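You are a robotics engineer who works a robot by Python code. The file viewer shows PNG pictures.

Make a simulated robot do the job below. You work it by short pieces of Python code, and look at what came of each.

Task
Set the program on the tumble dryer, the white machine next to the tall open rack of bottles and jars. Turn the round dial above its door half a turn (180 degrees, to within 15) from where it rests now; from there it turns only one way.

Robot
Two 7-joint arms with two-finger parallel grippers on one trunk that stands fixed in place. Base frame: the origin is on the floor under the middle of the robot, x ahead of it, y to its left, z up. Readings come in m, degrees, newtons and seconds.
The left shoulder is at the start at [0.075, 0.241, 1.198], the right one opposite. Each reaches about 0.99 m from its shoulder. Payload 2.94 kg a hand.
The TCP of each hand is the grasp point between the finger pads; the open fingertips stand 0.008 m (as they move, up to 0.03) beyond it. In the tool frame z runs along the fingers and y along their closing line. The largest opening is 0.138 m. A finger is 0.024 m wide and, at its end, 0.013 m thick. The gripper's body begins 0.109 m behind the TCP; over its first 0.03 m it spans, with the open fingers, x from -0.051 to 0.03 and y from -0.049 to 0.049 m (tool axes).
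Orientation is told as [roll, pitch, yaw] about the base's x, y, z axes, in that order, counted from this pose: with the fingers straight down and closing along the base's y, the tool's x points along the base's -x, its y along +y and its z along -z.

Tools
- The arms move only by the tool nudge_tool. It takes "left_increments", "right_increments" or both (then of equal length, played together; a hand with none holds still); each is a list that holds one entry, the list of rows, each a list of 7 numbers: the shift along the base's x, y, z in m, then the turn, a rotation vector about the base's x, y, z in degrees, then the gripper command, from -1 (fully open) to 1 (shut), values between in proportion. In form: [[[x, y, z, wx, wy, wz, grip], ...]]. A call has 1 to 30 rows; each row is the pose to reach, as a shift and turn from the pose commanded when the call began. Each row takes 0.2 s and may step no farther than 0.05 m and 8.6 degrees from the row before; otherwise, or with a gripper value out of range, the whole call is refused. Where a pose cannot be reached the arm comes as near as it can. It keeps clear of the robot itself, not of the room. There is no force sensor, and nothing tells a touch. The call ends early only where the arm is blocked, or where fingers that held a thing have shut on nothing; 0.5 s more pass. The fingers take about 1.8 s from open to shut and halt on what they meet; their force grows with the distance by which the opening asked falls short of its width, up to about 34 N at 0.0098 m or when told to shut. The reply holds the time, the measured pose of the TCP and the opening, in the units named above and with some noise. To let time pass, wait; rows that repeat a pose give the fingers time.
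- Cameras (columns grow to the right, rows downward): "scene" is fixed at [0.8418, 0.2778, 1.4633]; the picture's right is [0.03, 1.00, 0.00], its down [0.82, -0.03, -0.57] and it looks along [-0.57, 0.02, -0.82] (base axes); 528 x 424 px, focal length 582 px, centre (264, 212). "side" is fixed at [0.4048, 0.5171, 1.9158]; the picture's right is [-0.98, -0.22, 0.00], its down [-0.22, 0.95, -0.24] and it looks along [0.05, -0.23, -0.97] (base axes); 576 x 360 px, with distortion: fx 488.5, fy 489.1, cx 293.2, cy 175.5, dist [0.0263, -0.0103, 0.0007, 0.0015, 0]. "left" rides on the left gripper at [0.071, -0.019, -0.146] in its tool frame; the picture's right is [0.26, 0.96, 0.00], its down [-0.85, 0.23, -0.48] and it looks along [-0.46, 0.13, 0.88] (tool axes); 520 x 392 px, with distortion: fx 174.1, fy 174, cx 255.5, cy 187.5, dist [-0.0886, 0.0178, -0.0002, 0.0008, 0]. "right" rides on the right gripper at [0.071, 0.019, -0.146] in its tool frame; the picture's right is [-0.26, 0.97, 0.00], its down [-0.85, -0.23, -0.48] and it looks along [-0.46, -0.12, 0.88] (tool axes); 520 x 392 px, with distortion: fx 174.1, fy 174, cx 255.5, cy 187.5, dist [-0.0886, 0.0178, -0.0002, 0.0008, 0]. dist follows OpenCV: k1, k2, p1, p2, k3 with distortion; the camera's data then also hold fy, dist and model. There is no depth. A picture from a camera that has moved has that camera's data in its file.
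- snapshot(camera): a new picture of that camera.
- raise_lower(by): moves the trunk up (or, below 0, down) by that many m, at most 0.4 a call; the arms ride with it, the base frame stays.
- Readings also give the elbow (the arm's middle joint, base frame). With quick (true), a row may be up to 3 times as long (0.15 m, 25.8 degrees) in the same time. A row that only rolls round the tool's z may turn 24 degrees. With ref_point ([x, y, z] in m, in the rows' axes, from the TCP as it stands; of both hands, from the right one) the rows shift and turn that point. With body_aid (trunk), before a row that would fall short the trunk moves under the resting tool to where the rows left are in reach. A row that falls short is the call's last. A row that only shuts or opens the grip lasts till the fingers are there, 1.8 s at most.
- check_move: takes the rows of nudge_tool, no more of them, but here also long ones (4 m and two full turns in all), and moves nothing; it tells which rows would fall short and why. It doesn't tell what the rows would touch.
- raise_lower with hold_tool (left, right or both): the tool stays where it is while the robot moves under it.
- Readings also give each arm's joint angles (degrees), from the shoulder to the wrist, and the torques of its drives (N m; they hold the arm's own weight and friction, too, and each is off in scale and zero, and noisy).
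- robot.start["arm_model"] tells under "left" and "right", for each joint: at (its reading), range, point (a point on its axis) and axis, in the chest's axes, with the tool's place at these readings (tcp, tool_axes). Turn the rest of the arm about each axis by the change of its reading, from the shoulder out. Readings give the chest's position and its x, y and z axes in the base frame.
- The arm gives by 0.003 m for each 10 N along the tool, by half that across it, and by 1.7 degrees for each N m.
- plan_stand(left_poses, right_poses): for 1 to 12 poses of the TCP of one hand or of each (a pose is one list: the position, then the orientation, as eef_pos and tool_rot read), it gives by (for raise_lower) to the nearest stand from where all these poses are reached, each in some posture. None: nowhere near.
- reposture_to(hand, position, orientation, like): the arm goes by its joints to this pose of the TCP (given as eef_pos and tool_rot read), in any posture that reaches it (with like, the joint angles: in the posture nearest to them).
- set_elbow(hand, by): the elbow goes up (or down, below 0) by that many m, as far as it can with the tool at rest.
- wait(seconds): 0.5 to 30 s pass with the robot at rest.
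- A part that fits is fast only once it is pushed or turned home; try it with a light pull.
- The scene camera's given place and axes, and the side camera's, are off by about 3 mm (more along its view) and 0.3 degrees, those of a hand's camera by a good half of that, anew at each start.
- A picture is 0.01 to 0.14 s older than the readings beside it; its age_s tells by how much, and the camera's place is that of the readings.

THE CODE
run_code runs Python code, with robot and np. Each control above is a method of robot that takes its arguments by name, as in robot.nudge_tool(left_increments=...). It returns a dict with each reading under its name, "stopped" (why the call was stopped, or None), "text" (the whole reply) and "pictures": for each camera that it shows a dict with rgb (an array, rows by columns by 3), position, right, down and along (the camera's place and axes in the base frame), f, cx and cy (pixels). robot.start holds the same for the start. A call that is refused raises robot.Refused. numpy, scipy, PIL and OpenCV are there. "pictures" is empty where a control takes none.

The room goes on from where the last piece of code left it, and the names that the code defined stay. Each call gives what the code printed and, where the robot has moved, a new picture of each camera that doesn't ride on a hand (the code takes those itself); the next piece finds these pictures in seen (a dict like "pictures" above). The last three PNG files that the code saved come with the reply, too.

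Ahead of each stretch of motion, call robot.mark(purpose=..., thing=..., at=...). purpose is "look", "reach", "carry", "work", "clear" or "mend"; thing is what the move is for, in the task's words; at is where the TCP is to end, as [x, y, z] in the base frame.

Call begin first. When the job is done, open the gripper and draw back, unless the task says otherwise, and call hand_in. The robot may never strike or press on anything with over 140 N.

Request:
begin()

```text
The code runs in /workdir/runs/start0.
time: 0.0
left_eef_pos: [0.3521, 0.5034, 0.9816]
left_tool_rot: [0.0, -0.1, -0.1]
left_grip_width: 0.1378
left_joint angles: [102.5, 4.7, 104.0, 115.1, -94.7, -92.6, -99.7]
left_joint torques: [19.23, 3.86, -9.55, 0.9, -1.34, 0.0, 0.12]
left_elbow: [0.4421, 0.1718, 1.2201]
right_eef_pos: [0.5392, 0.0986, 0.932]
right_tool_rot: [0.0, 0.2, 0.0]
right_grip_width: 0.1379
right_joint angles: [97.8, 23.8, -80.5, 74.0, -83.7, 84.2, -110.5]
right_joint torques: [29.49, 10.8, 5.75, -2.25, 1.87, 0.35, 0.14]
right_elbow: [0.451, -0.235, 1.223]
trunk travel left (down, up): [-0.347, 0.387]
chest position: [0.0321, -0.0002, 1.1756]
chest axes: [[0.9962, -0.0004, -0.0874], [0.0004, 1.0, -0.0002], [0.0874, 0.0002, 0.9962]]
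at 0 s; pictures: scene, side
```

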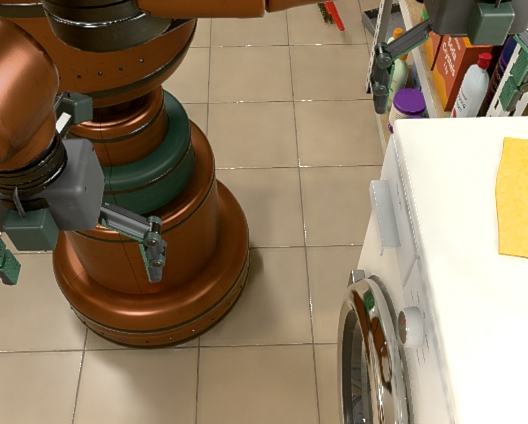

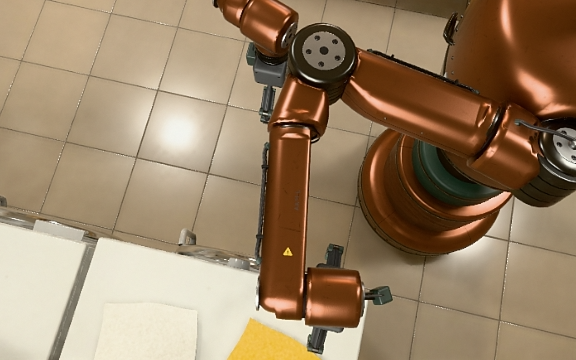

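```python
from PIL import Image
import cv2
print(robot.start.keys())
print(robot.start['arm_model'])
P={}
for c in ['scene','side','left','right']:
    r=robot.snapshot(camera=c); P[c]=r['pictures'][c]
    print(c,{k:v for k,v in P[c].items() if k!='rgb'})
def save(p,name,s=2,box=None):
    im=Image.fromarray(p['rgb'])
    if box: im=im.crop(box)
    im.resize((im.width*s,im.height*s),Image.LANCZOS).save(name)
save(P['scene'],'a.png');save(P['left'],'b.png');save(P['right'],'c.png')
```

```text
dict_keys(['stopped', 'text', 'time', 'left_eef_pos', 'left_tool_rot', 'left_grip_width', 'left_joint angles', 'left_joint torques', 'left_elbow', 'right_eef_pos', 'right_tool_rot', 'right_grip_width', 'right_joint angles', 'right_joint torques', 'right_elbow', 'trunk travel left (down, up)', 'chest position', 'chest axes', 'pictures', 'arm_model'])
{'left': {'at': [102.55, 4.66, 104.0, 115.13, -94.69, -92.55, -99.7], 'range': [[-66.0, 170.0], [-23.0, 147.0], [-147.0, 147.0], [2.0, 144.0], [-164.0, 164.0], [-115.0, 115.0], [-172.0, 172.0]], 'point': [[0.0195, 0.1747, 0.0002], [0.0409, 0.2408, 0.0256], [0.1479, 0.2104, 0.0412], [0.4058, 0.1702, 0.0807], [0.4177, 0.2843, 0.0893], [0.3131, 0.5047, 0.0907], [0.3179, 0.5047, 0.0359]], 'axis': [[0.0001, -0.9553, -0.2957], [-0.2176, -0.2887, 0.9324], [-0.9528, 0.2699, -0.1388], [-0.16, -0.0578, 0.9854], [0.1711, -0.9848, -0.03], [0.982, 0.168, 0.0863], [-0.0875, -0.0003, 0.9962]], 'slides': [False, False, False, False, False, False, False], 'tcp': [0.3356, 0.5048, -0.1653], 'tool_axes': [[-0.9962, 0.0005, -0.0875], [0.0005, 1.0, 0.0004], [0.0875, 0.0003, -0.9962]]}, 'right': {'at': [97.82, 23.77, -80.51, 74.05, -83.69, 84.21, -110.48], 'range': [[-66.0, 170.0], [-23.0, 147.0], [-147.0, 147.0], [2.0, 144.0], [-164.0, 164.0], [-115.0, 115.0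], [-172.0, 172.0]], 'point': [[0.0195, -0.1752, 0.0001], [0.0412, -0.2418, 0.0238], [0.1517, -0.2496, 0.0421], [0.4125, -0.2365, 0.0812], [0.4811, -0.1442, 0.0796], [0.5038, 0.0978, 0.0581], [0.5086, 0.0978, 0.0033]], 'axis': [[-0.0001, -0.9554, 0.2953], [0.1365, -0.2926, -0.9465], [0.9841, -0.0695, 0.1634], [-0.1533, 0.1312, 0.9794], [0.3566, 0.9317, -0.069], [-0.9329, 0.351, -0.0808], [0.0867, 0.0012, -0.9962]], 'slides': [False, False, False, False, False, False, False], 'tcp': [0.5261, 0.0981, -0.198], 'tool_axes': [[-0.9962, 0.0012, -0.0867], [0.0011, 1.0, 0.0013], [0.0867, 0.0012, -0.9962]]}}
scene {'position': array([0.8418, 0.2778, 1.4633]), 'right': array([0.0311, 0.9995, 0.    ]), 'down': array([ 0.8204, -0.0256, -0.5711]), 'along': array([-0.5709,  0.0178, -0.8208]), 'f': 582.5, 'cx': 264.0, 'cy': 212.0, 'age_s': 0.014}
side {'position': array([0.4048, 0.5171, 1.9158]), 'right': array([-0.9752, -0.2215,  0.    ]), 'down': array([-0.2151,  0.9468, -0.2395]), 'along': array([ 0.0531, -0.2336, -0.9709]), 'f': 488.5, 'cx': 293.2, 'cy': 175.5, 'fy': 489.1, 'dist': array([ 0.0263, -0.0103,  0.0007,  0.0015,  0.    ]), 'model': 'radial', 'age_s': 0.034}
left {'position': array([0.2807, 0.4854, 1.1273]), 'right': array([-2.611e-01,  9.653e-01, -7.000e-04]), 'down': array([0.8494, 0.2301, 0.4751]), 'along': array([ 0.4588,  0.1235, -0.88  ]), 'f': 174.1, 'cx': 255.5, 'cy': 187.5, 'fy': 174.0, 'dist': array([-0.0886,  0.0178, -0.0002,  0.0008,  0.    ]), 'model': 'radial', 'age_s': 0.02}
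right {'position': array([0.4679, 0.1189, 1.0785]), 'right': array([2.639e-01, 9.646e-01, 6.000e-04]), 'down': array([ 0.8489, -0.2326,  0.4746]), 'along': array([ 0.4579, -0.1247, -0.8802]), 'f': 174.1, 'cx': 255.5, 'cy': 187.5, 'fy': 174.0, 'dist': array([-0.0886,  0.0178, -0.0002,  0.0008,  0.    ]), 'model': 'radial', 'age_s': 0.035}
at 0 s; pictures: a.png, b.png, c.png
```

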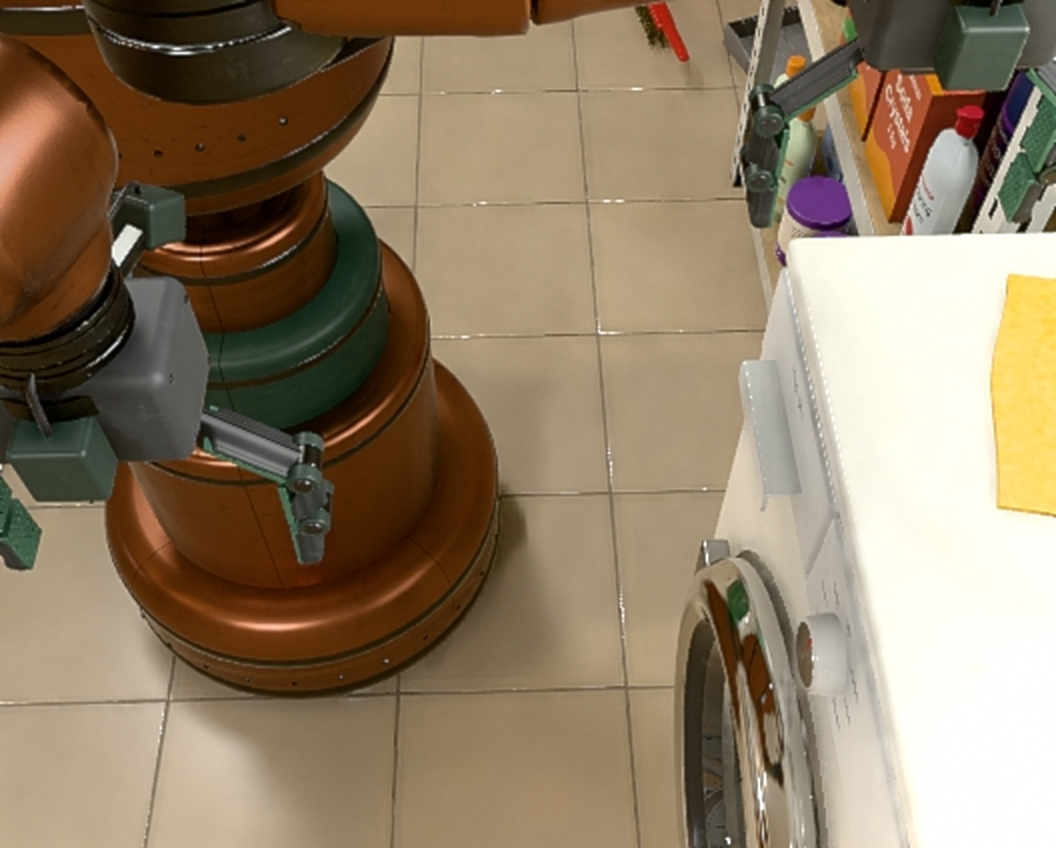

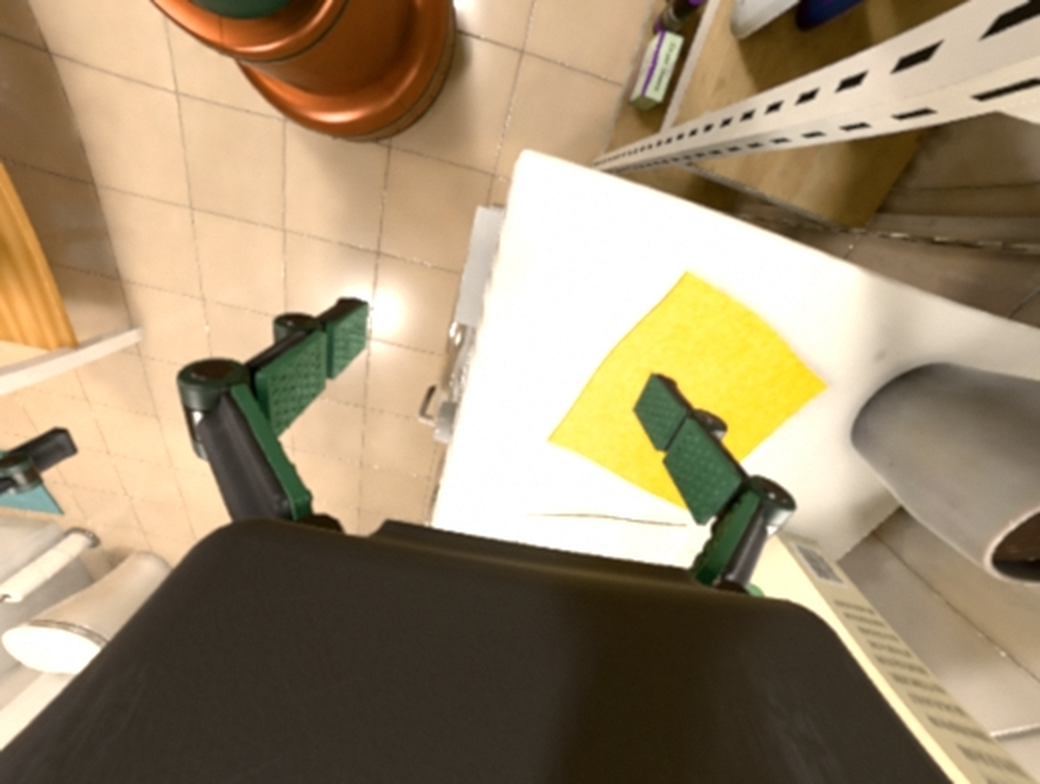

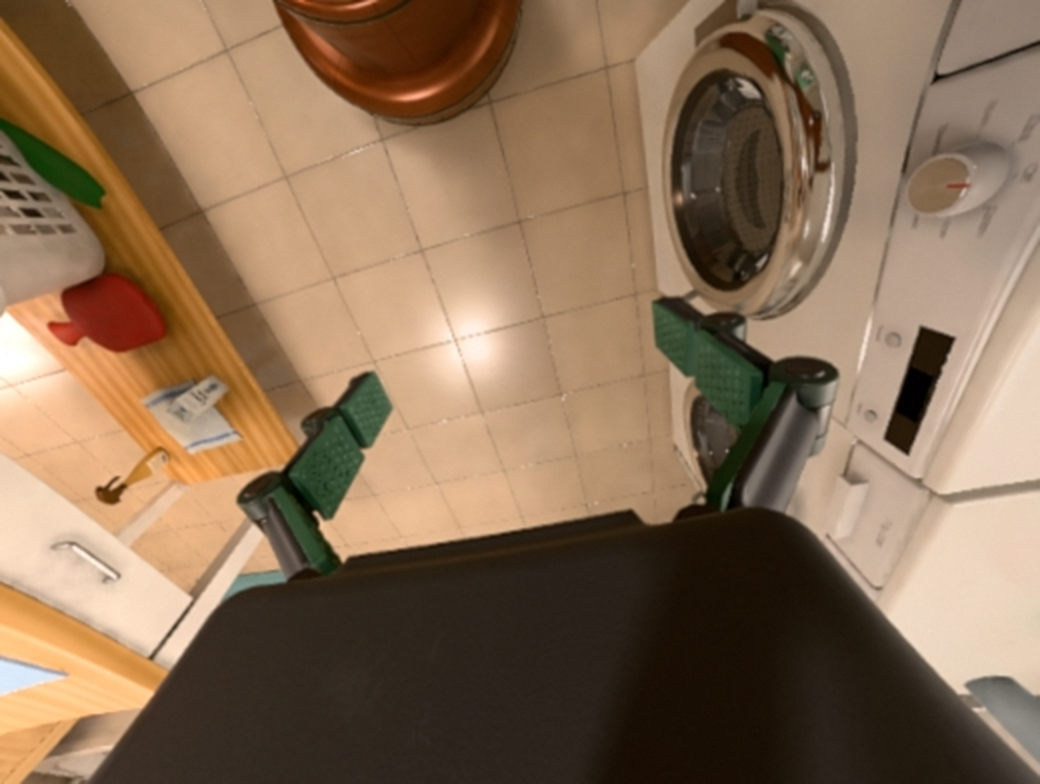

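```python
save(P['scene'],'a.png',8,(370,270,470,380));save(P['right'],'b.png',10,(430,40,520,140));save(P['side'],'c.png',4,(100,180,400,360))
```

```text
at 0 s; pictures: a.png, b.png, c.png
```

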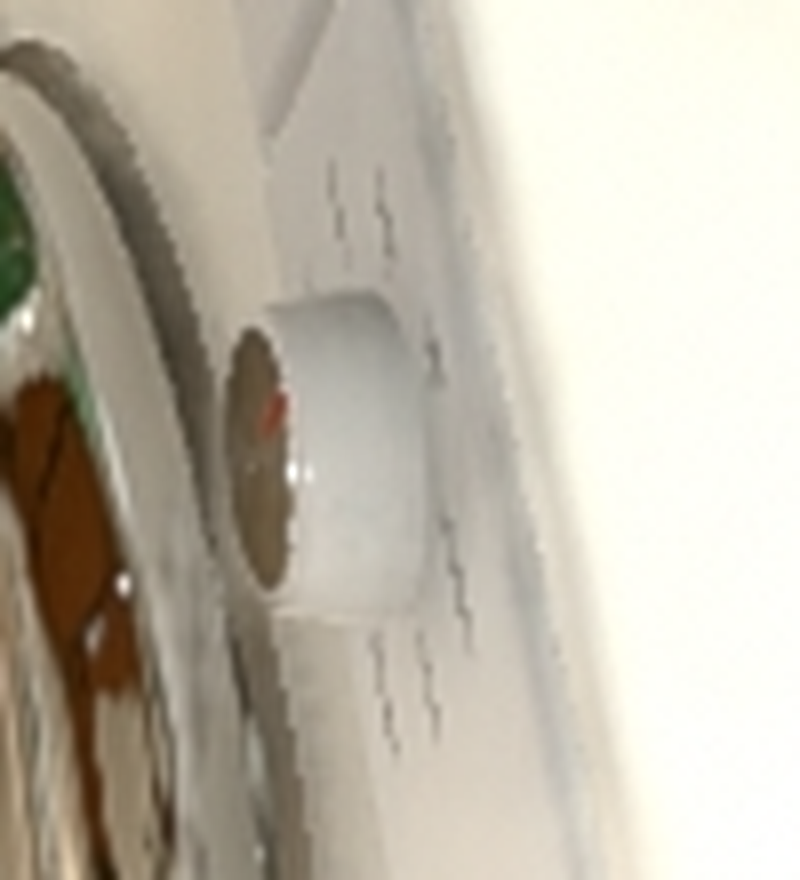

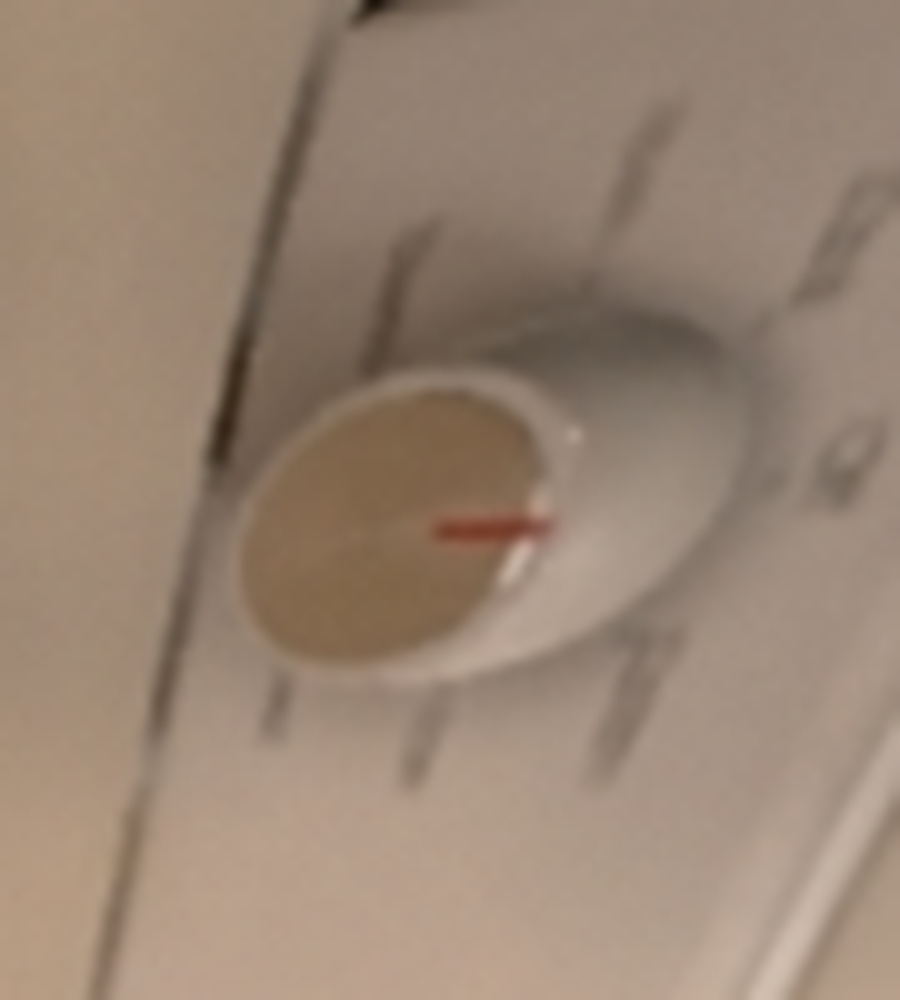

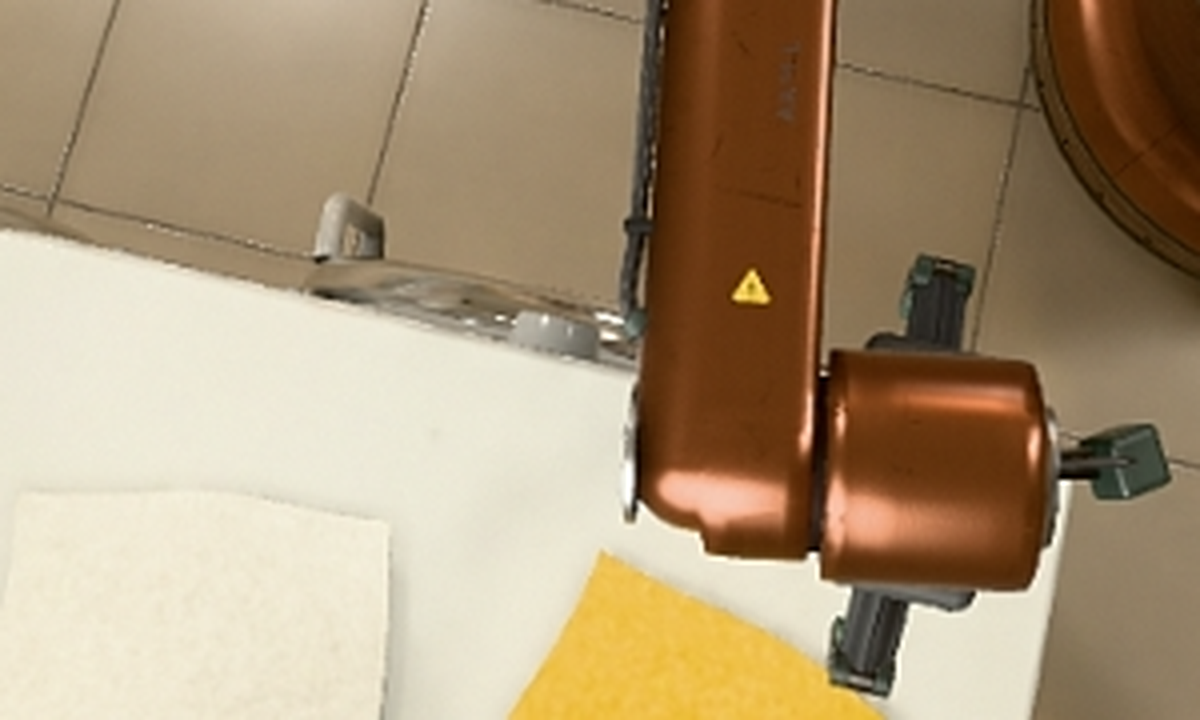

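```python
from scipy.spatial.transform import Rotation as Rot
from scipy.optimize import least_squares
def KD(p):
    return np.array([[p['f'],0,p['cx']],[0,p.get('fy',p['f']),p['cy']],[0,0,1.]]), np.array(p.get('dist',np.zeros(5)),float)
def ray(p,uv):
    K,D=KD(p)
    n=cv2.undistortPointsIter(np.array([[uv]],float),K,D,None,None,(3,100,1e-10))[0,0]
    d=p['right']*n[0]+p['down']*n[1]+p['along']
    return np.array(p['position']),d/np.linalg.norm(d)
def proj(p,X):
    X=np.atleast_2d(X)-p['position']
    c=np.stack([X@p['right'],X@p['down'],X@p['along']],1)
    K,D=KD(p)
    return cv2.projectPoints(c,np.zeros(3),np.zeros(3),K,D)[0][:,0]
def tri(obs):
    A=np.zeros((3,3));b=np.zeros(3)
    for p,uv in obs:
        o,d=ray(p,uv);M=np.eye(3)-np.outer(d,d);A+=M;b+=M@o
    X=np.linalg.solve(A,b)
    return X,[np.round(proj(p,X)[0]-uv,2) for p,uv in obs]
def onplane(p,uv,ax,v):
    o,d=ray(p,uv);return o+d*(v-o[ax])/d[ax]
np.set_printoptions(precision=4,suppress=True)
print('face',tri([(P['scene'],(370+258/8,270+458/8)),(P['right'],(430+39.5,40+52.7))]))
print('ptr in',tri([(P['scene'],(370+268/8,270+432/8)),(P['right'],(430+43.5,40+53.1))]))
print('ptr out',tri([(P['scene'],(370+283/8,270+396/8)),(P['right'],(430+55.2,40+52.6))]))
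print('corner',tri([(P['scene'],(395.5,120)),(P['left'],(262,75.5))]))
for uv in [(395.5,120),(422,260),(455,423)]: print(onplane(P['scene'],uv,2,0.85))
for uv in [(100,237),(175,254),(258,273)]: print(onplane(P['side'],uv,2,0.85))
for uv in [(100+517/4,180+312/4),(100+598/4,180+328/4)]: print(onplane(P['side'],uv,2,0.79))
```

```text
face (array([0.5465, 0.462 , 0.7787]), [array([ 0.56, -0.96]), array([-1.08,  0.77])])
ptr in (array([0.5462, 0.4616, 0.7858]), [array([ 0.09, -0.19]), array([-0.14,  0.1 ])])
ptr out (array([0.5465, 0.4611, 0.8004]), [array([ 0.23, -0.42]), array([-0.5 ,  0.33])])
corner (array([0.2528, 0.4875, 0.843 ]), [array([-0.29, -0.12]), array([0.27, 0.23])])
[0.2597 0.4855 0.85  ]
[0.4921 0.4805 0.85  ]
[0.6845 0.4785 0.85  ]
[0.8423 0.4876 0.85  ]
[0.6734 0.4871 0.85  ]
[0.4891 0.4866 0.85  ]
[0.5656 0.4669 0.79  ]
[0.5185 0.4654 0.79  ]
at 0 s; pictures: none, as the robot has not moved
```

```python
R0=np.diag([-1.,1,-1])
def R_of(rpy): return Rot.from_euler('xyz',rpy,degrees=True).as_matrix()@R0
def rpy_of(R): return Rot.from_matrix(R@R0.T).as_euler('xyz',degrees=True)
def Rt(th): return Rot.from_rotvec([0,th,0],degrees=True).as_matrix()@R_of([90,0,0])
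G=np.array([0.545,0.474,0.78])
import warnings; warnings.filterwarnings('ignore')
for hand in ['left','right']:
    for ths in [(0,45,89,135,180),(-89,0,89)]:
        poses=[list(G)+list(rpy_of(Rt(t))) for t in ths]+[list(G-[0,0.08,0])+list(rpy_of(Rt(ths[0])))]
        poses=[[float(v) for v in p] for p in poses]
        try: print(hand,ths,robot.plan_stand(**{hand+'_poses':poses})['text'])
        except Exception as e: print(e)
d=G-np.array(robot.start['right_eef_pos'])
print(robot.check_move(right_increments=[[[d[0],d[1]-0.08,d[2],90,0,0,0],[d[0],d[1],d[2],90,0,0,0]]])['text'])
def circ(c,r,n=60):
    a=np.linspace(0,2*np.pi,n);return np.array(c)+r*np.stack([np.sin(a),0*a,np.cos(a)],1)
def overlay(p,name,s,box,curves):
    im=Image.fromarray(p['rgb']).crop(box);im=np.array(im.resize((im.width*s,im.height*s),Image.LANCZOS))
    for cv in curves:
        uv=(proj(p,cv)-box[:2])*s
        for u in uv: cv2.circle(im,(int(u[0]),int(u[1])),2,(0,0,255),-1)
    Image.fromarray(im).save(name)
cs=[circ([0.5462,0.462,0.780],0.021),circ([0.5462,0.487,0.780],0.026),circ([0.546,0.45,0.46],0.23,150)]
overlay(P['scene'],'a.png',5,(320,240,480,424),cs);overlay(P['right'],'b.png',5,(320,0,520,180),cs);overlay(P['side'],'c.png',8,(170,220,280,290),cs)
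```

```text
left (0, 45, 89, 135, 180) by: -0.3
left (-89, 0, 89) by: 0.0
right (0, 45, 89, 135, 180) by: -0.2
right (-89, 0, 89) by: -0.2
right hand would fall short: row 1, 2 (row 1: joint 7 at its end (1 is at the shoulder); short by 0.066 m and 17.0 degrees; the last pose is in reach with the trunk moved by -0.15 m; with body_aid the robot looks for a place from which the rows are in reach)
at 0 s; pictures: scene, side, a.png, b.png, c.png
```

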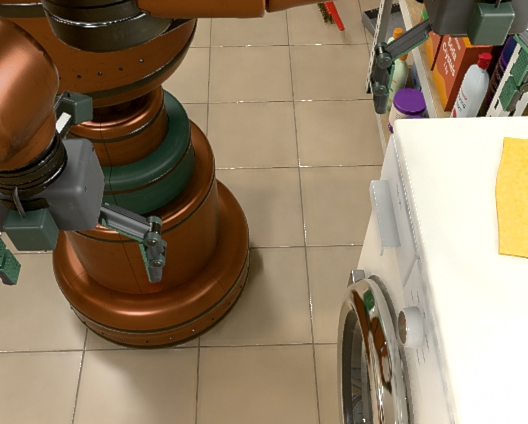

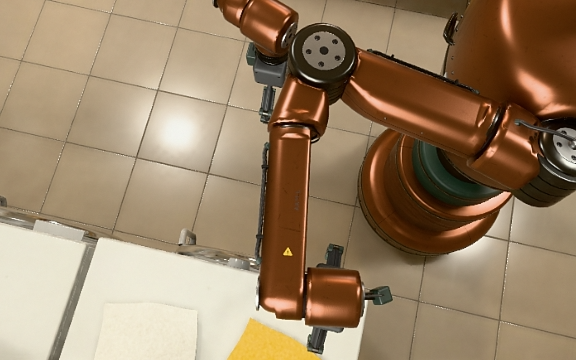

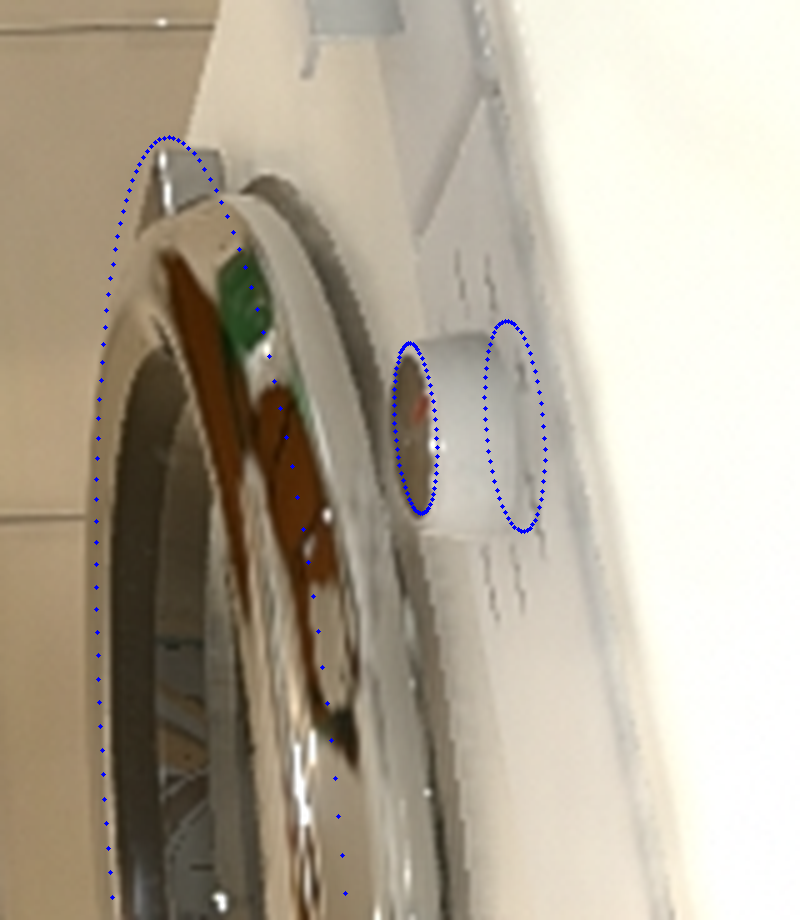

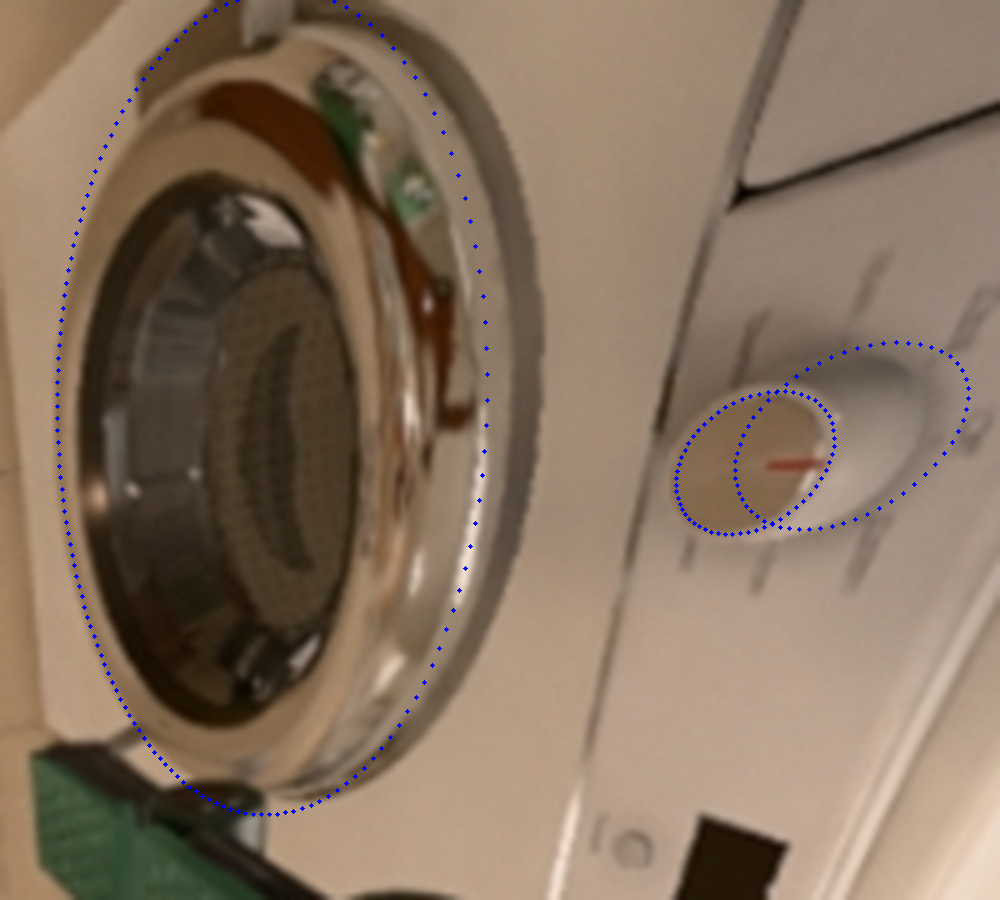

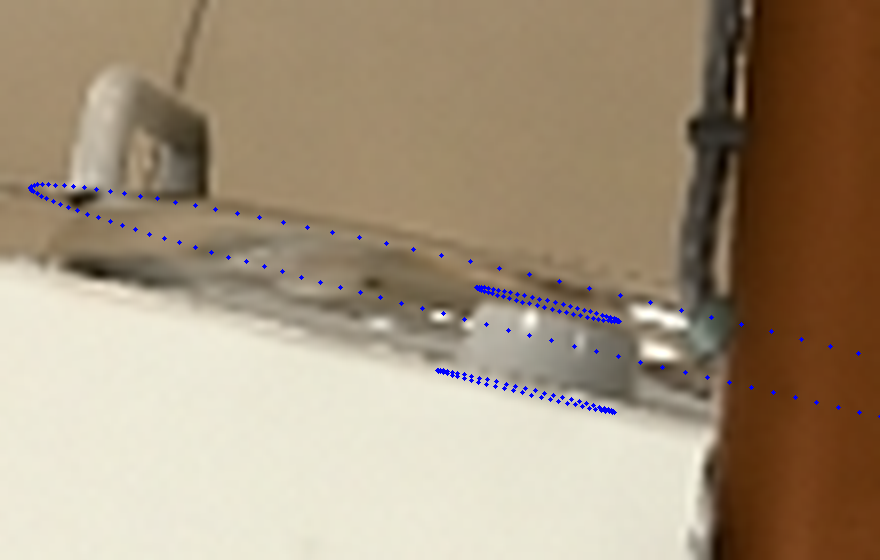

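```python
AM=robot.start['arm_model']
def fk(hand,q,cp,ca):
    m=AM[hand];R=np.eye(3);t=np.zeros(3);pts=[]
    for i in range(7):
        p=np.array(m['point'][i]);a=np.array(m['axis'][i]);a/=np.linalg.norm(a)
        pts.append(R@p+t)
        Ri=Rot.from_rotvec(a*(q[i]-m['at'][i]),degrees=True).as_matrix()
        t=t+R@(p-Ri@p);R=R@Ri
    C=np.array(ca).T
    return C@(R@np.array(m['tcp'])+t)+cp, C@R@np.array(m['tool_axes']).T, np.array(pts)@C.T+cp
S=robot.start;cp0=np.array(S['chest position']);ca0=np.array(S['chest axes'])
for h in ['left','right']: print(fk(h,S[h+'_joint angles'],cp0,ca0))
def ik(hand,q0,X,R,cp,w=1e-4):
    lo,hi=np.array(AM[hand]['range']).T
    def f(q):
        x,r,_=fk(hand,q,cp,ca0)
        return np.r_[x-X,0.3*Rot.from_matrix(r@R.T).as_rotvec(),w*(q-q0)]
    s=least_squares(f,np.clip(q0,lo+.01,hi-.01),bounds=(lo,hi));return s.x,np.linalg.norm(s.fun[:6])
G=np.array([0.546,0.452,0.78])
for hand,dz,th in [('right',-0.1,0),('right',-0.15,0),('right',-0.2,0),('right',-0.15,45),('right',-0.15,90),('left',0,0),('left',0,-90),('left',0,90)]:
    q=np.array(S[hand+'_joint angles']);X0=np.array(S[hand+'_eef_pos'])+[0,0,dz]
    rv=Rot.from_matrix(Rt(th)@R0.T).as_rotvec()
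    for s in np.linspace(0,1,15):
        q,e=ik(hand,q,X0+(G-[0,.08,0]-X0)*s,Rot.from_rotvec(rv*s).as_matrix()@R0,cp0+[0,0,dz])
    for k in range(3): q,e=ik(hand,q,G,Rt(th),cp0+[0,0,dz])
    print(hand,dz,th,q.round(1),round(e,4),fk(hand,q,cp0+[0,0,dz],ca0)[2][3])
for ths in [(0,45,89,135,180),(89,135,180,225,269)]:
    poses=[[float(v) for v in list(G)+list(rpy_of(Rt(t)))] for t in ths]
    print(robot.plan_stand(right_poses=poses)['text'])
```

```text
(array([0.352 , 0.5045, 0.9813]), array([[-1.0001,  0.0005, -0.0006],
       [ 0.0005,  1.    , -0.0009],
       [ 0.0006, -0.0008, -1.0001]]), array([[0.0516, 0.1745, 1.1741],
       [0.0752, 0.2406, 1.1975],
       [0.1832, 0.2103, 1.2036],
       [0.4436, 0.1702, 1.2202],
       [0.4562, 0.2843, 1.2277],
       [0.3521, 0.5047, 1.2383],
       [0.3521, 0.5046, 1.1833]]))
(array([0.5395, 0.0974, 0.9324]), array([[-1.    ,  0.0027, -0.0005],
       [ 0.0027,  1.    ,  0.0013],
       [ 0.0005,  0.0014, -1.    ]]), array([[ 0.0515, -0.1754,  1.174 ],
       [ 0.0751, -0.242 ,  1.1957],
       [ 0.1868, -0.2499,  1.2043],
       [ 0.45  , -0.2371,  1.2204],
       [ 0.5184, -0.1449,  1.2128],
       [ 0.5396,  0.0971,  1.1894],
       [ 0.5396,  0.0971,  1.1344]]))
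right -0.1 0 [  47.2  -19.3  -29.3   46.2  -89.8   39.5 -172. ] 0.0579 [ 0.2791 -0.0751  0.8204]
right -0.15 0 [  49.9  -20.3  -26.2   46.6  -89.8   41.5 -172. ] 0.0382 [ 0.287  -0.0673  0.7824]
right -0.2 0 [  53.1  -21.4  -22.8   46.5  -89.8   43.5 -172. ] 0.0195 [ 0.2957 -0.0584  0.7472]
right -0.15 45 [  57.6  -18.7  -41.    33.3  -51.1   39.1 -152.4] 0.0 [ 0.3111 -0.0607  0.8108]
right -0.15 90 [  58.5  -17.3  -46.1   34.2  -44.6   37.4 -108.7] 0.0 [ 0.3164 -0.066   0.8122]
left 0 0 [  26.7  -13.9   27.5   59.8 -113.4  -81.7   16.1] 0.0 [0.2055 0.1577 0.8401]
left 0 -90 [ 86.2 -17.4 141.2  64.9 -29.   64.  -38.9] 0.0 [0.3823 0.0686 1.0627]
left 0 90 [  27.6  -15.7   31.6   60.2 -117.   -79.7  -73.1] 0.0 [0.2073 0.1476 0.8438]
by: -0.2
by: -0.2
at 0 s; pictures: scene, side
```

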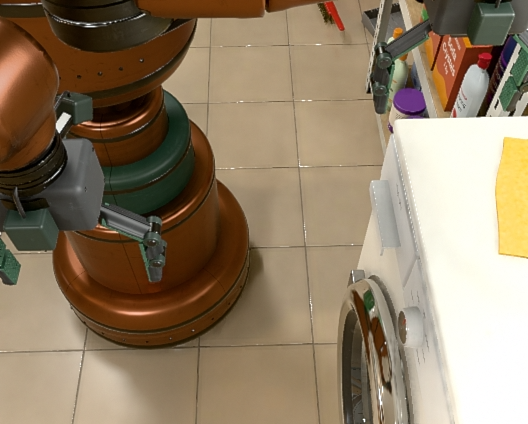

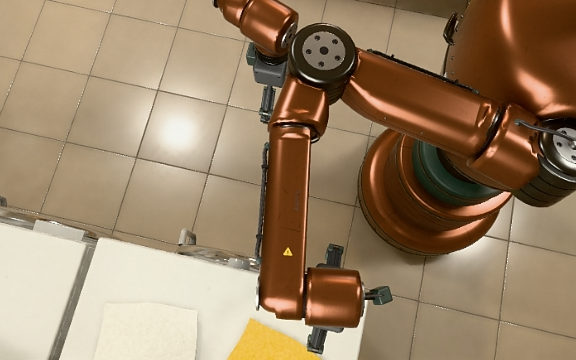

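```python
q=np.array(S['left_joint angles'])
for dz in np.linspace(0,-0.16,5):
    q,e=ik('left',q,np.array(S['left_eef_pos']),R0,cp0+[0,0,dz])
print(q.round(1),e,fk('left',q,cp0+[0,0,dz],ca0)[2][3])
assert e<0.002
robot.mark(purpose='reach',thing='round dial of the tumble dryer',at=[0.546,0.452,0.78])
r=robot.raise_lower(by=-0.16,hold_tool='left');print(r['text'])
```

```text
[ 114.5    9.4   91.7  107.  -111.  -102.4  -96.7] 1.646130396470832e-05 [0.427  0.1748 1.1533]
time: 3.0
left_eef_pos: [0.3523, 0.5035, 0.9818]
left_tool_rot: [0.0, -0.1, -0.1]
left_grip_width: 0.1378
left_joint angles: [121.3, 14.7, 86.5, 112.9, -113.5, -102.8, -107.0]
left_joint torques: [17.79, 2.33, -8.82, -2.28, -1.41, -0.07, 0.11]
left_elbow: [0.4848, 0.1952, 1.147]
right_eef_pos: [0.5397, 0.0977, 0.7729]
right_tool_rot: [0.0, 0.2, 0.0]
right_grip_width: 0.1379
right_joint angles: [102.4, 27.1, -74.9, 84.7, -88.5, 88.4, -101.1]
right_joint torques: [29.36, 10.15, 6.26, -1.43, 1.99, 0.53, 0.13]
right_elbow: [0.5043, -0.2483, 1.0379]
trunk travel left (down, up): [-0.187, 0.547]
chest position: [0.0848, 0.0014, 1.0149]
chest axes: [[0.9727, -0.0001, -0.2319], [0.0, 1.0, -0.0003], [0.2319, 0.0003, 0.9727]]
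at 3 s; pictures: scene, side
```

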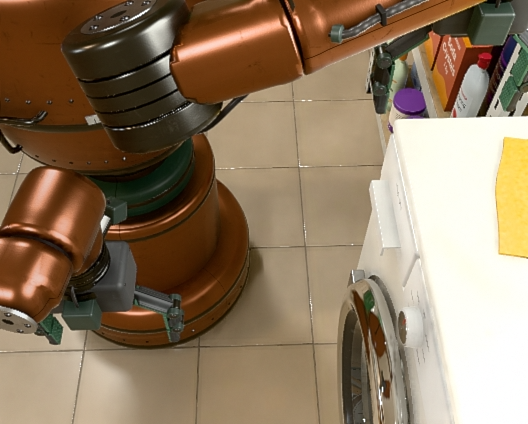

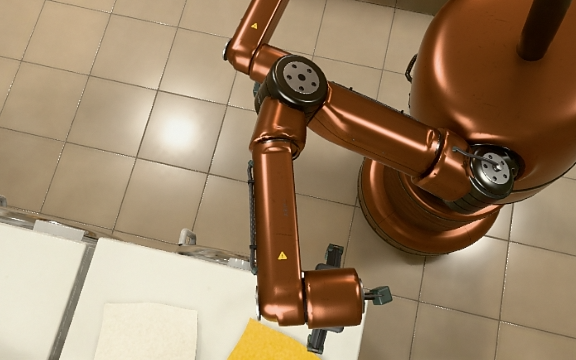

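```python
cur=robot.snapshot(camera='right');P['right1']=cur['pictures']['right'];save(P['right1'],'a.png')
print(cur['text'])
cur=r
cp0=np.array(r['chest position']);ca0=np.array(r['chest axes'])
Xc=np.array(r['right_eef_pos']);Rc=R_of(r['right_tool_rot'])
def row(X,R,g): return [float(v) for v in np.r_[X-Xc,Rot.from_matrix(R@Rc.T).as_rotvec(degrees=True),g]]
pre=G-[0,0.07,0]
for th in [90,135,170,180]:
    q=np.array(r['right_joint angles'])
    rv=Rot.from_matrix(Rt(min(th,179))@Rc.T).as_rotvec()
    rows=[]
    for s in np.linspace(0,1,9)[1:]:
        X,R=Xc+(pre-Xc)*s,Rot.from_rotvec(rv*s).as_matrix()@Rc
        q,e=ik('right',q,X,R,cp0);rows.append(row(X,R,0))
        if th in(90,180): print('   ',q.round(0),round(e,4),fk('right',q,cp0,ca0)[2][[3,5]].ravel())
    q,e=ik('right',q,G,Rt(th),cp0);rows.append(row(G,Rt(th),0))
    print(th,q.round(1),e)
    for sg in (1,-1):
        print(sg,robot.check_move(right_increments=[rows+[row(G,Rt(th+sg*a),0) for a in np.linspace(0,184,9)[1:]]])['text'])
```

```text
taken
    [ 98.  26. -71.  79. -83.  85. -99.] 0.0 [ 0.5055 -0.2477  1.0085  0.5767  0.0919  1.0249]
    [ 93.  24. -67.  74. -78.  80. -96.] 0.0 [ 0.5023 -0.2473  0.9757  0.6046  0.083   1.0086]
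    [ 88.  22. -63.  71. -74.  74. -93.] 0.0 [ 0.4956 -0.2465  0.9394  0.6224  0.0742  0.9822]
    [ 82.  20. -60.  70. -71.  67. -89.] 0.0 [ 0.484  -0.2439  0.8998  0.6289  0.0684  0.9476]
    [ 76.  17. -57.  69. -69.  58. -86.] 0.0 [ 0.4663 -0.2375  0.8574  0.6238  0.0685  0.9072]
    [ 69.  13. -54.  69. -67.  49. -84.] 0.0 [ 0.441  -0.2245  0.8137  0.6073  0.0768  0.8638]
    [ 62.   7. -52.  68. -65.  40. -84.] 0.0 [ 0.4061 -0.2014  0.771   0.5808  0.0952  0.8204]
    [ 54.  -1. -48.  66. -63.  31. -87.] 0.0 [ 0.3582 -0.1641  0.7331  0.546   0.1249  0.7801]
90 [ 58.8 -12.1 -46.   51.5 -60.6  31.  -94.7] 0.00012815336404548345
1 right hand would fall short: row 13 (row 13: joint 3 at its end (1 is at the shoulder); short by 0.001 m and 296.0 degrees; another posture of the arm reaches the last pose; with body_aid the robot looks for a place from which the rows are in reach)
-1 right hand would fall short: row 13, 14, 15, 16, 17 (row 13: joint 7 at its end (1 is at the shoulder); short by 0.0 m and 10.0 degrees; another posture of the arm reaches the last pose; with body_aid the robot looks for a place from which the rows are in reach)
135 [ 60.7 -10.  -51.4  52.6 -52.2  28.  -52.5] 0.00012280154027610415
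1 right hand would fall short: row 11 (row 11: joint 3 at its end (1 is at the shoulder); short by 0.001 m and 296.0 degrees; another posture of the arm reaches the last pose; with body_aid the robot looks for a place from which the rows are in reach)
-1 right hand would fall short: row 15, 16, 17 (row 15: joint 7 at its end (1 is at the shoulder); short by 0.0 m and 13.0 degrees; another posture of the arm reaches the last pose; with body_aid the robot looks for a place from which the rows are in reach)
170 [ 62.   -8.8 -54.7  53.4 -46.5  26.  -19.8] 0.00011815189850647185
1 right hand would fall short: row 10 (row 10: joint 3 at its end (1 is at the shoulder); short by 0.001 m and 300.0 degrees; another posture of the arm reaches the last pose; with body_aid the robot looks for a place from which the rows are in reach)
-1 right hand would fall short: row 17 (row 17: joint 7 at its end (1 is at the shoulder); short by 0.0 m and 25.0 degrees; another posture of the arm reaches the last pose; with body_aid the robot looks for a place from which the rows are in reach)
    [100.  20. -72.  67. -78.  93. -97.] 0.0001 [ 0.5042 -0.2078  1.0093  0.6104  0.1228  1.0209]
    [ 97.  13. -70.  50. -68.  97. -90.] 0.0001 [ 0.4963 -0.171   0.9792  0.6696  0.1301  0.994 ]
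    [ 94.   7. -67.  36. -60.  98. -81.] 0.0001 [ 0.484  -0.1414  0.9487  0.7093  0.1238  0.9534]
    [ 89.   4. -63.  30. -53.  95. -69.] 0.0 [ 0.4713 -0.1297  0.9154  0.7237  0.1104  0.9053]
    [ 81.   3. -58.  35. -48.  85. -53.] 0.0001 [ 0.4588 -0.1436  0.8722  0.7108  0.0971  0.8572]
    [ 72.   4. -55.  46. -46.  69. -37.] 0.0002 [ 0.4375 -0.1667  0.8218  0.6724  0.0913  0.8164]
    [ 64.   4. -54.  58. -47.  48. -21.] 0.0002 [ 0.4067 -0.1807  0.7762  0.6146  0.0992  0.7893]
    [ 58.   2. -57.  68. -49.  25.  -5.] 0.0002 [ 0.3803 -0.1802  0.7486  0.5462  0.125   0.78  ]
180 [ 62.1  -8.6 -55.1  53.5 -45.9  25.8 -10. ] 0.00011371737541039871
1 right hand would fall short: row 10 (row 10: joint 3 at its end (1 is at the shoulder); short by 0.001 m and 303.0 degrees; another posture of the arm reaches the last pose; with body_aid the robot looks for a place from which the rows are in reach)
-1 right hand would fall short: row 17 (row 17: the arm would meet the robot's body; short by 0.0 m and 14.0 degrees; another posture of the arm reaches the last pose; with body_aid the robot looks for a place from which the rows are in reach)
at 3 s; pictures: scene, side, a.png
```

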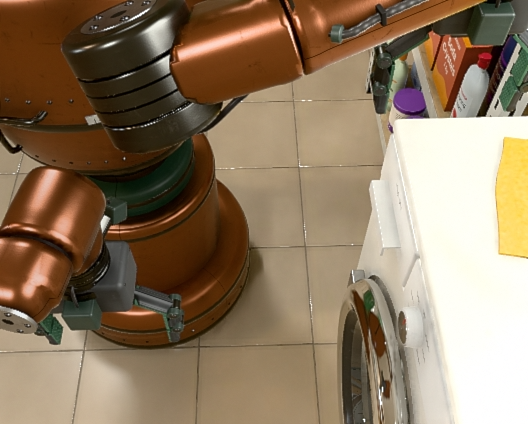

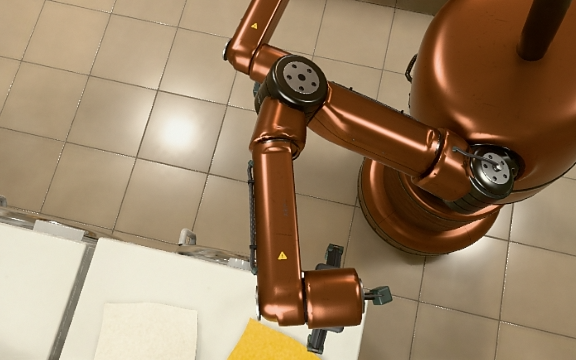

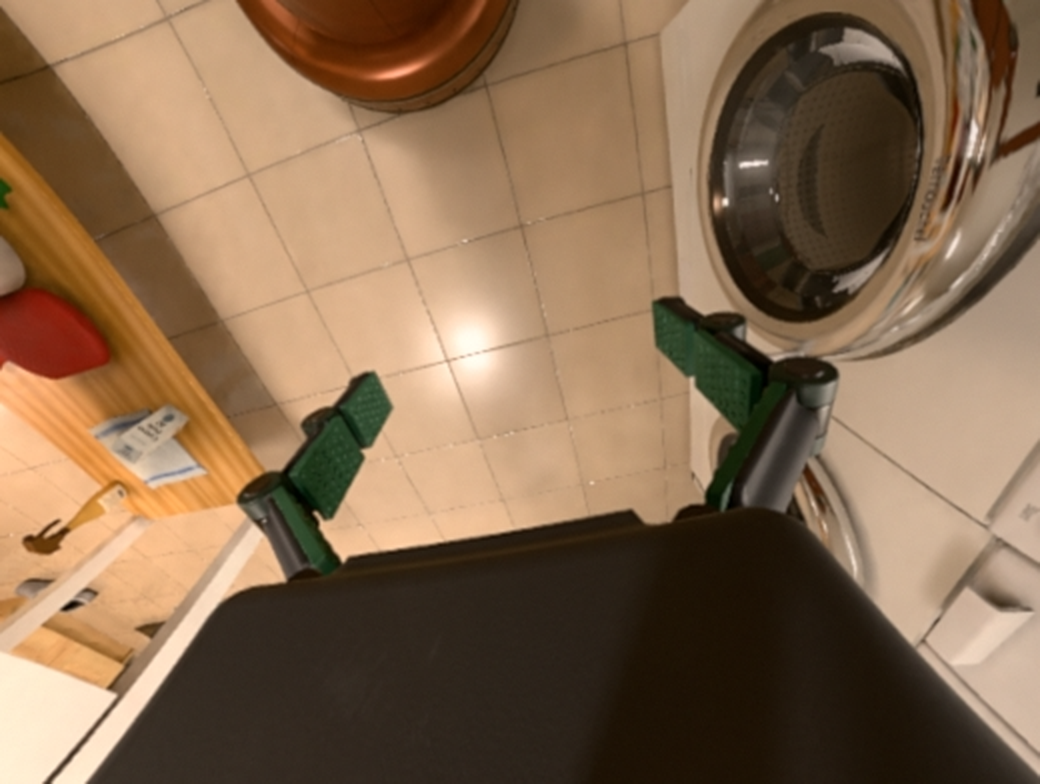

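```python
def prof(n,k=3):
    v=np.minimum(1,np.minimum(np.arange(1,n+1),np.arange(n,0,-1))/k);return np.cumsum(v)/v.sum()
def gcmd(w): return 1-2*w/0.138
pre=G-[0,0.055,0]
rv=Rot.from_matrix(Rt(90)@Rc.T).as_rotvec(degrees=True)
rows=[[float(v) for v in np.r_[(pre-Xc)*s,rv*s,-1+(gcmd(0.075)+1)*min(1,s*1.3)]] for s in prof(18)]
ck=robot.check_move(right_increments=[rows])['text'];print(ck)
assert 'would fall short' not in ck
robot.mark(purpose='reach',thing='round dial of the tumble dryer',at=[float(v) for v in G])
r=robot.nudge_tool(right_increments=[rows]);print(r['text'])
for c in ['right','scene','side']: P[c+'2']=robot.snapshot(camera=c)['pictures'][c]
save(P['right2'],'a.png');save(P['scene2'],'b.png',5,(260,240,460,424))
```

```text
every row is in reach
time: 7.2
left_eef_pos: [0.3522, 0.5035, 0.9814]
left_tool_rot: [0.0, -0.1, -0.1]
left_grip_width: 0.1378
left_joint angles: [121.2, 14.7, 86.6, 112.9, -113.4, -102.7, -107.0]
left_joint torques: [17.32, 2.18, -8.52, -2.05, -1.33, 0.02, 0.11]
left_elbow: [0.4815, 0.1953, 1.1512]
right_eef_pos: [0.5456, 0.3986, 0.78]
right_tool_rot: [8.0, 89.7, -81.8]
right_grip_width: 0.0749
right_joint angles: [55.3, -3.7, -48.1, 62.8, -63.2, 31.0, -88.2]
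right_joint torques: [22.7, -5.32, 1.26, 9.97, 1.44, 0.23, 0.16]
right_elbow: [0.354, -0.1506, 0.7387]
right joints allow a turn about the tool's z of: [360.0, -80.0]
trunk travel left (down, up): [-0.187, 0.547]
chest position: [0.0844, 0.0014, 1.015]
chest axes: [[0.9728, -0.0001, -0.2315], [0.0, 1.0, -0.0003], [0.2315, 0.0003, 0.9728]]
at 7 s; pictures: scene, side, a.png, b.png
```

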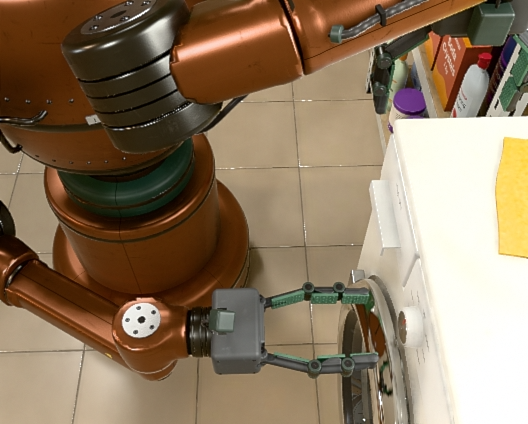

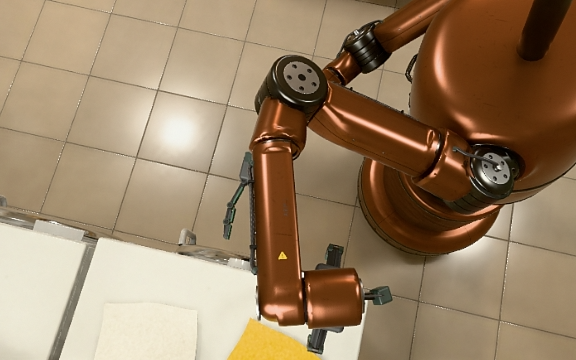

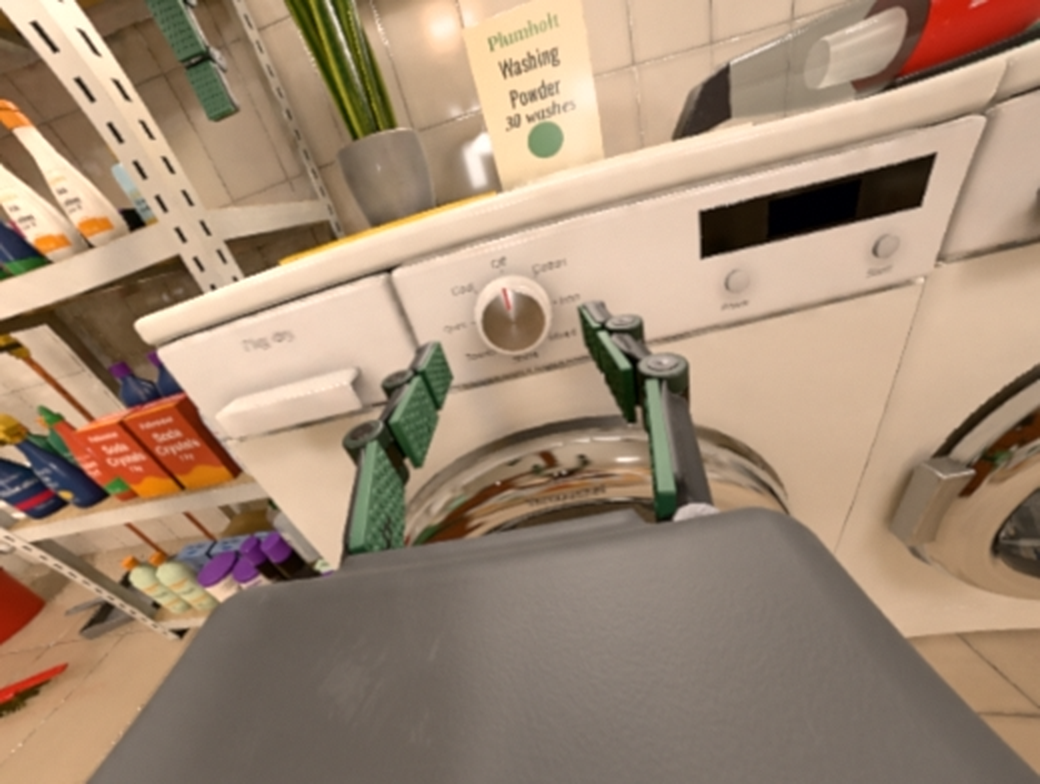

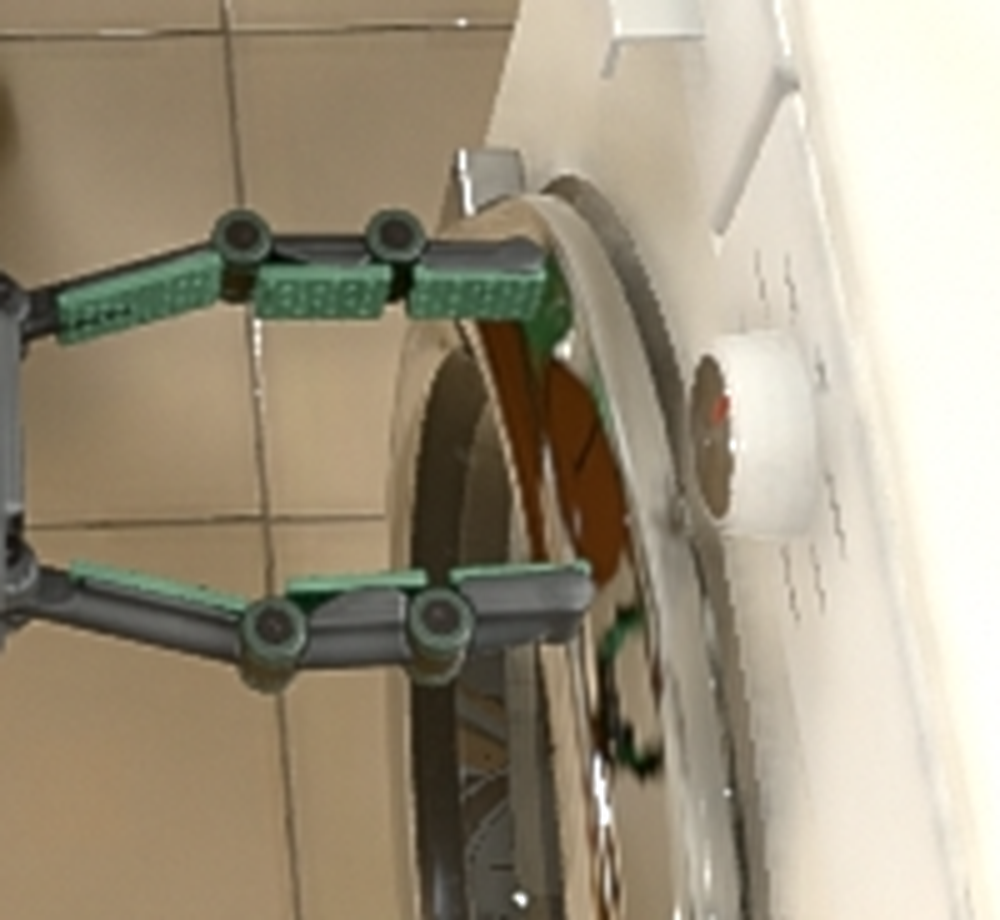

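```python
print({k:v for k,v in P['right2'].items() if k!='rgb'})
def avg(cam,n=5):
    ps=[robot.snapshot(camera=cam)['pictures'][cam] for _ in range(n)]
    p=dict(ps[0]);p['rgb']=np.mean([q['rgb'] for q in ps],0).astype(np.uint8)
    for k in ['position','right','down','along']: p[k]=np.mean([q[k] for q in ps],0)
    return p
P['right2']=avg('right')
save(P['right2'],'a.png',10,(205,115,315,205))
cs=[circ([0.5462,0.462,0.780],0.021),circ([0.5462,0.483,0.780],0.025)]
overlay(P['right2'],'b.png',10,(205,115,315,205),cs)
# fingertips' top corners in the scene picture
for uv in [(260+545/5,240+268/5),(260+587/5,240+563/5)]: print(onplane(P['scene2'],uv,2,0.791))
for uv in [(260+412/5,240+268/5),(260+452/5,240+568/5)]: print(onplane(P['scene2'],uv,2,0.791))
save(P['side2'],'c.png',10,(200,200,280,290))
```

```text
{'position': array([0.5647, 0.2512, 0.852 ]), 'right': array([ 0.9654, -0.0005, -0.2605]), 'down': array([-0.2287, -0.4805, -0.8466]), 'along': array([-0.1247,  0.877 , -0.464 ]), 'f': 174.1, 'cx': 255.5, 'cy': 187.5, 'fy': 174.0, 'dist': array([-0.0886,  0.0178, -0.0002,  0.0008,  0.    ]), 'model': 'radial', 'age_s': 0.042}
[0.5057 0.4229 0.791 ]
[0.5845 0.4224 0.791 ]
[0.5046 0.3888 0.791 ]
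[0.5848 0.3898 0.791 ]
at 7 s; pictures: a.png, b.png, c.png
```

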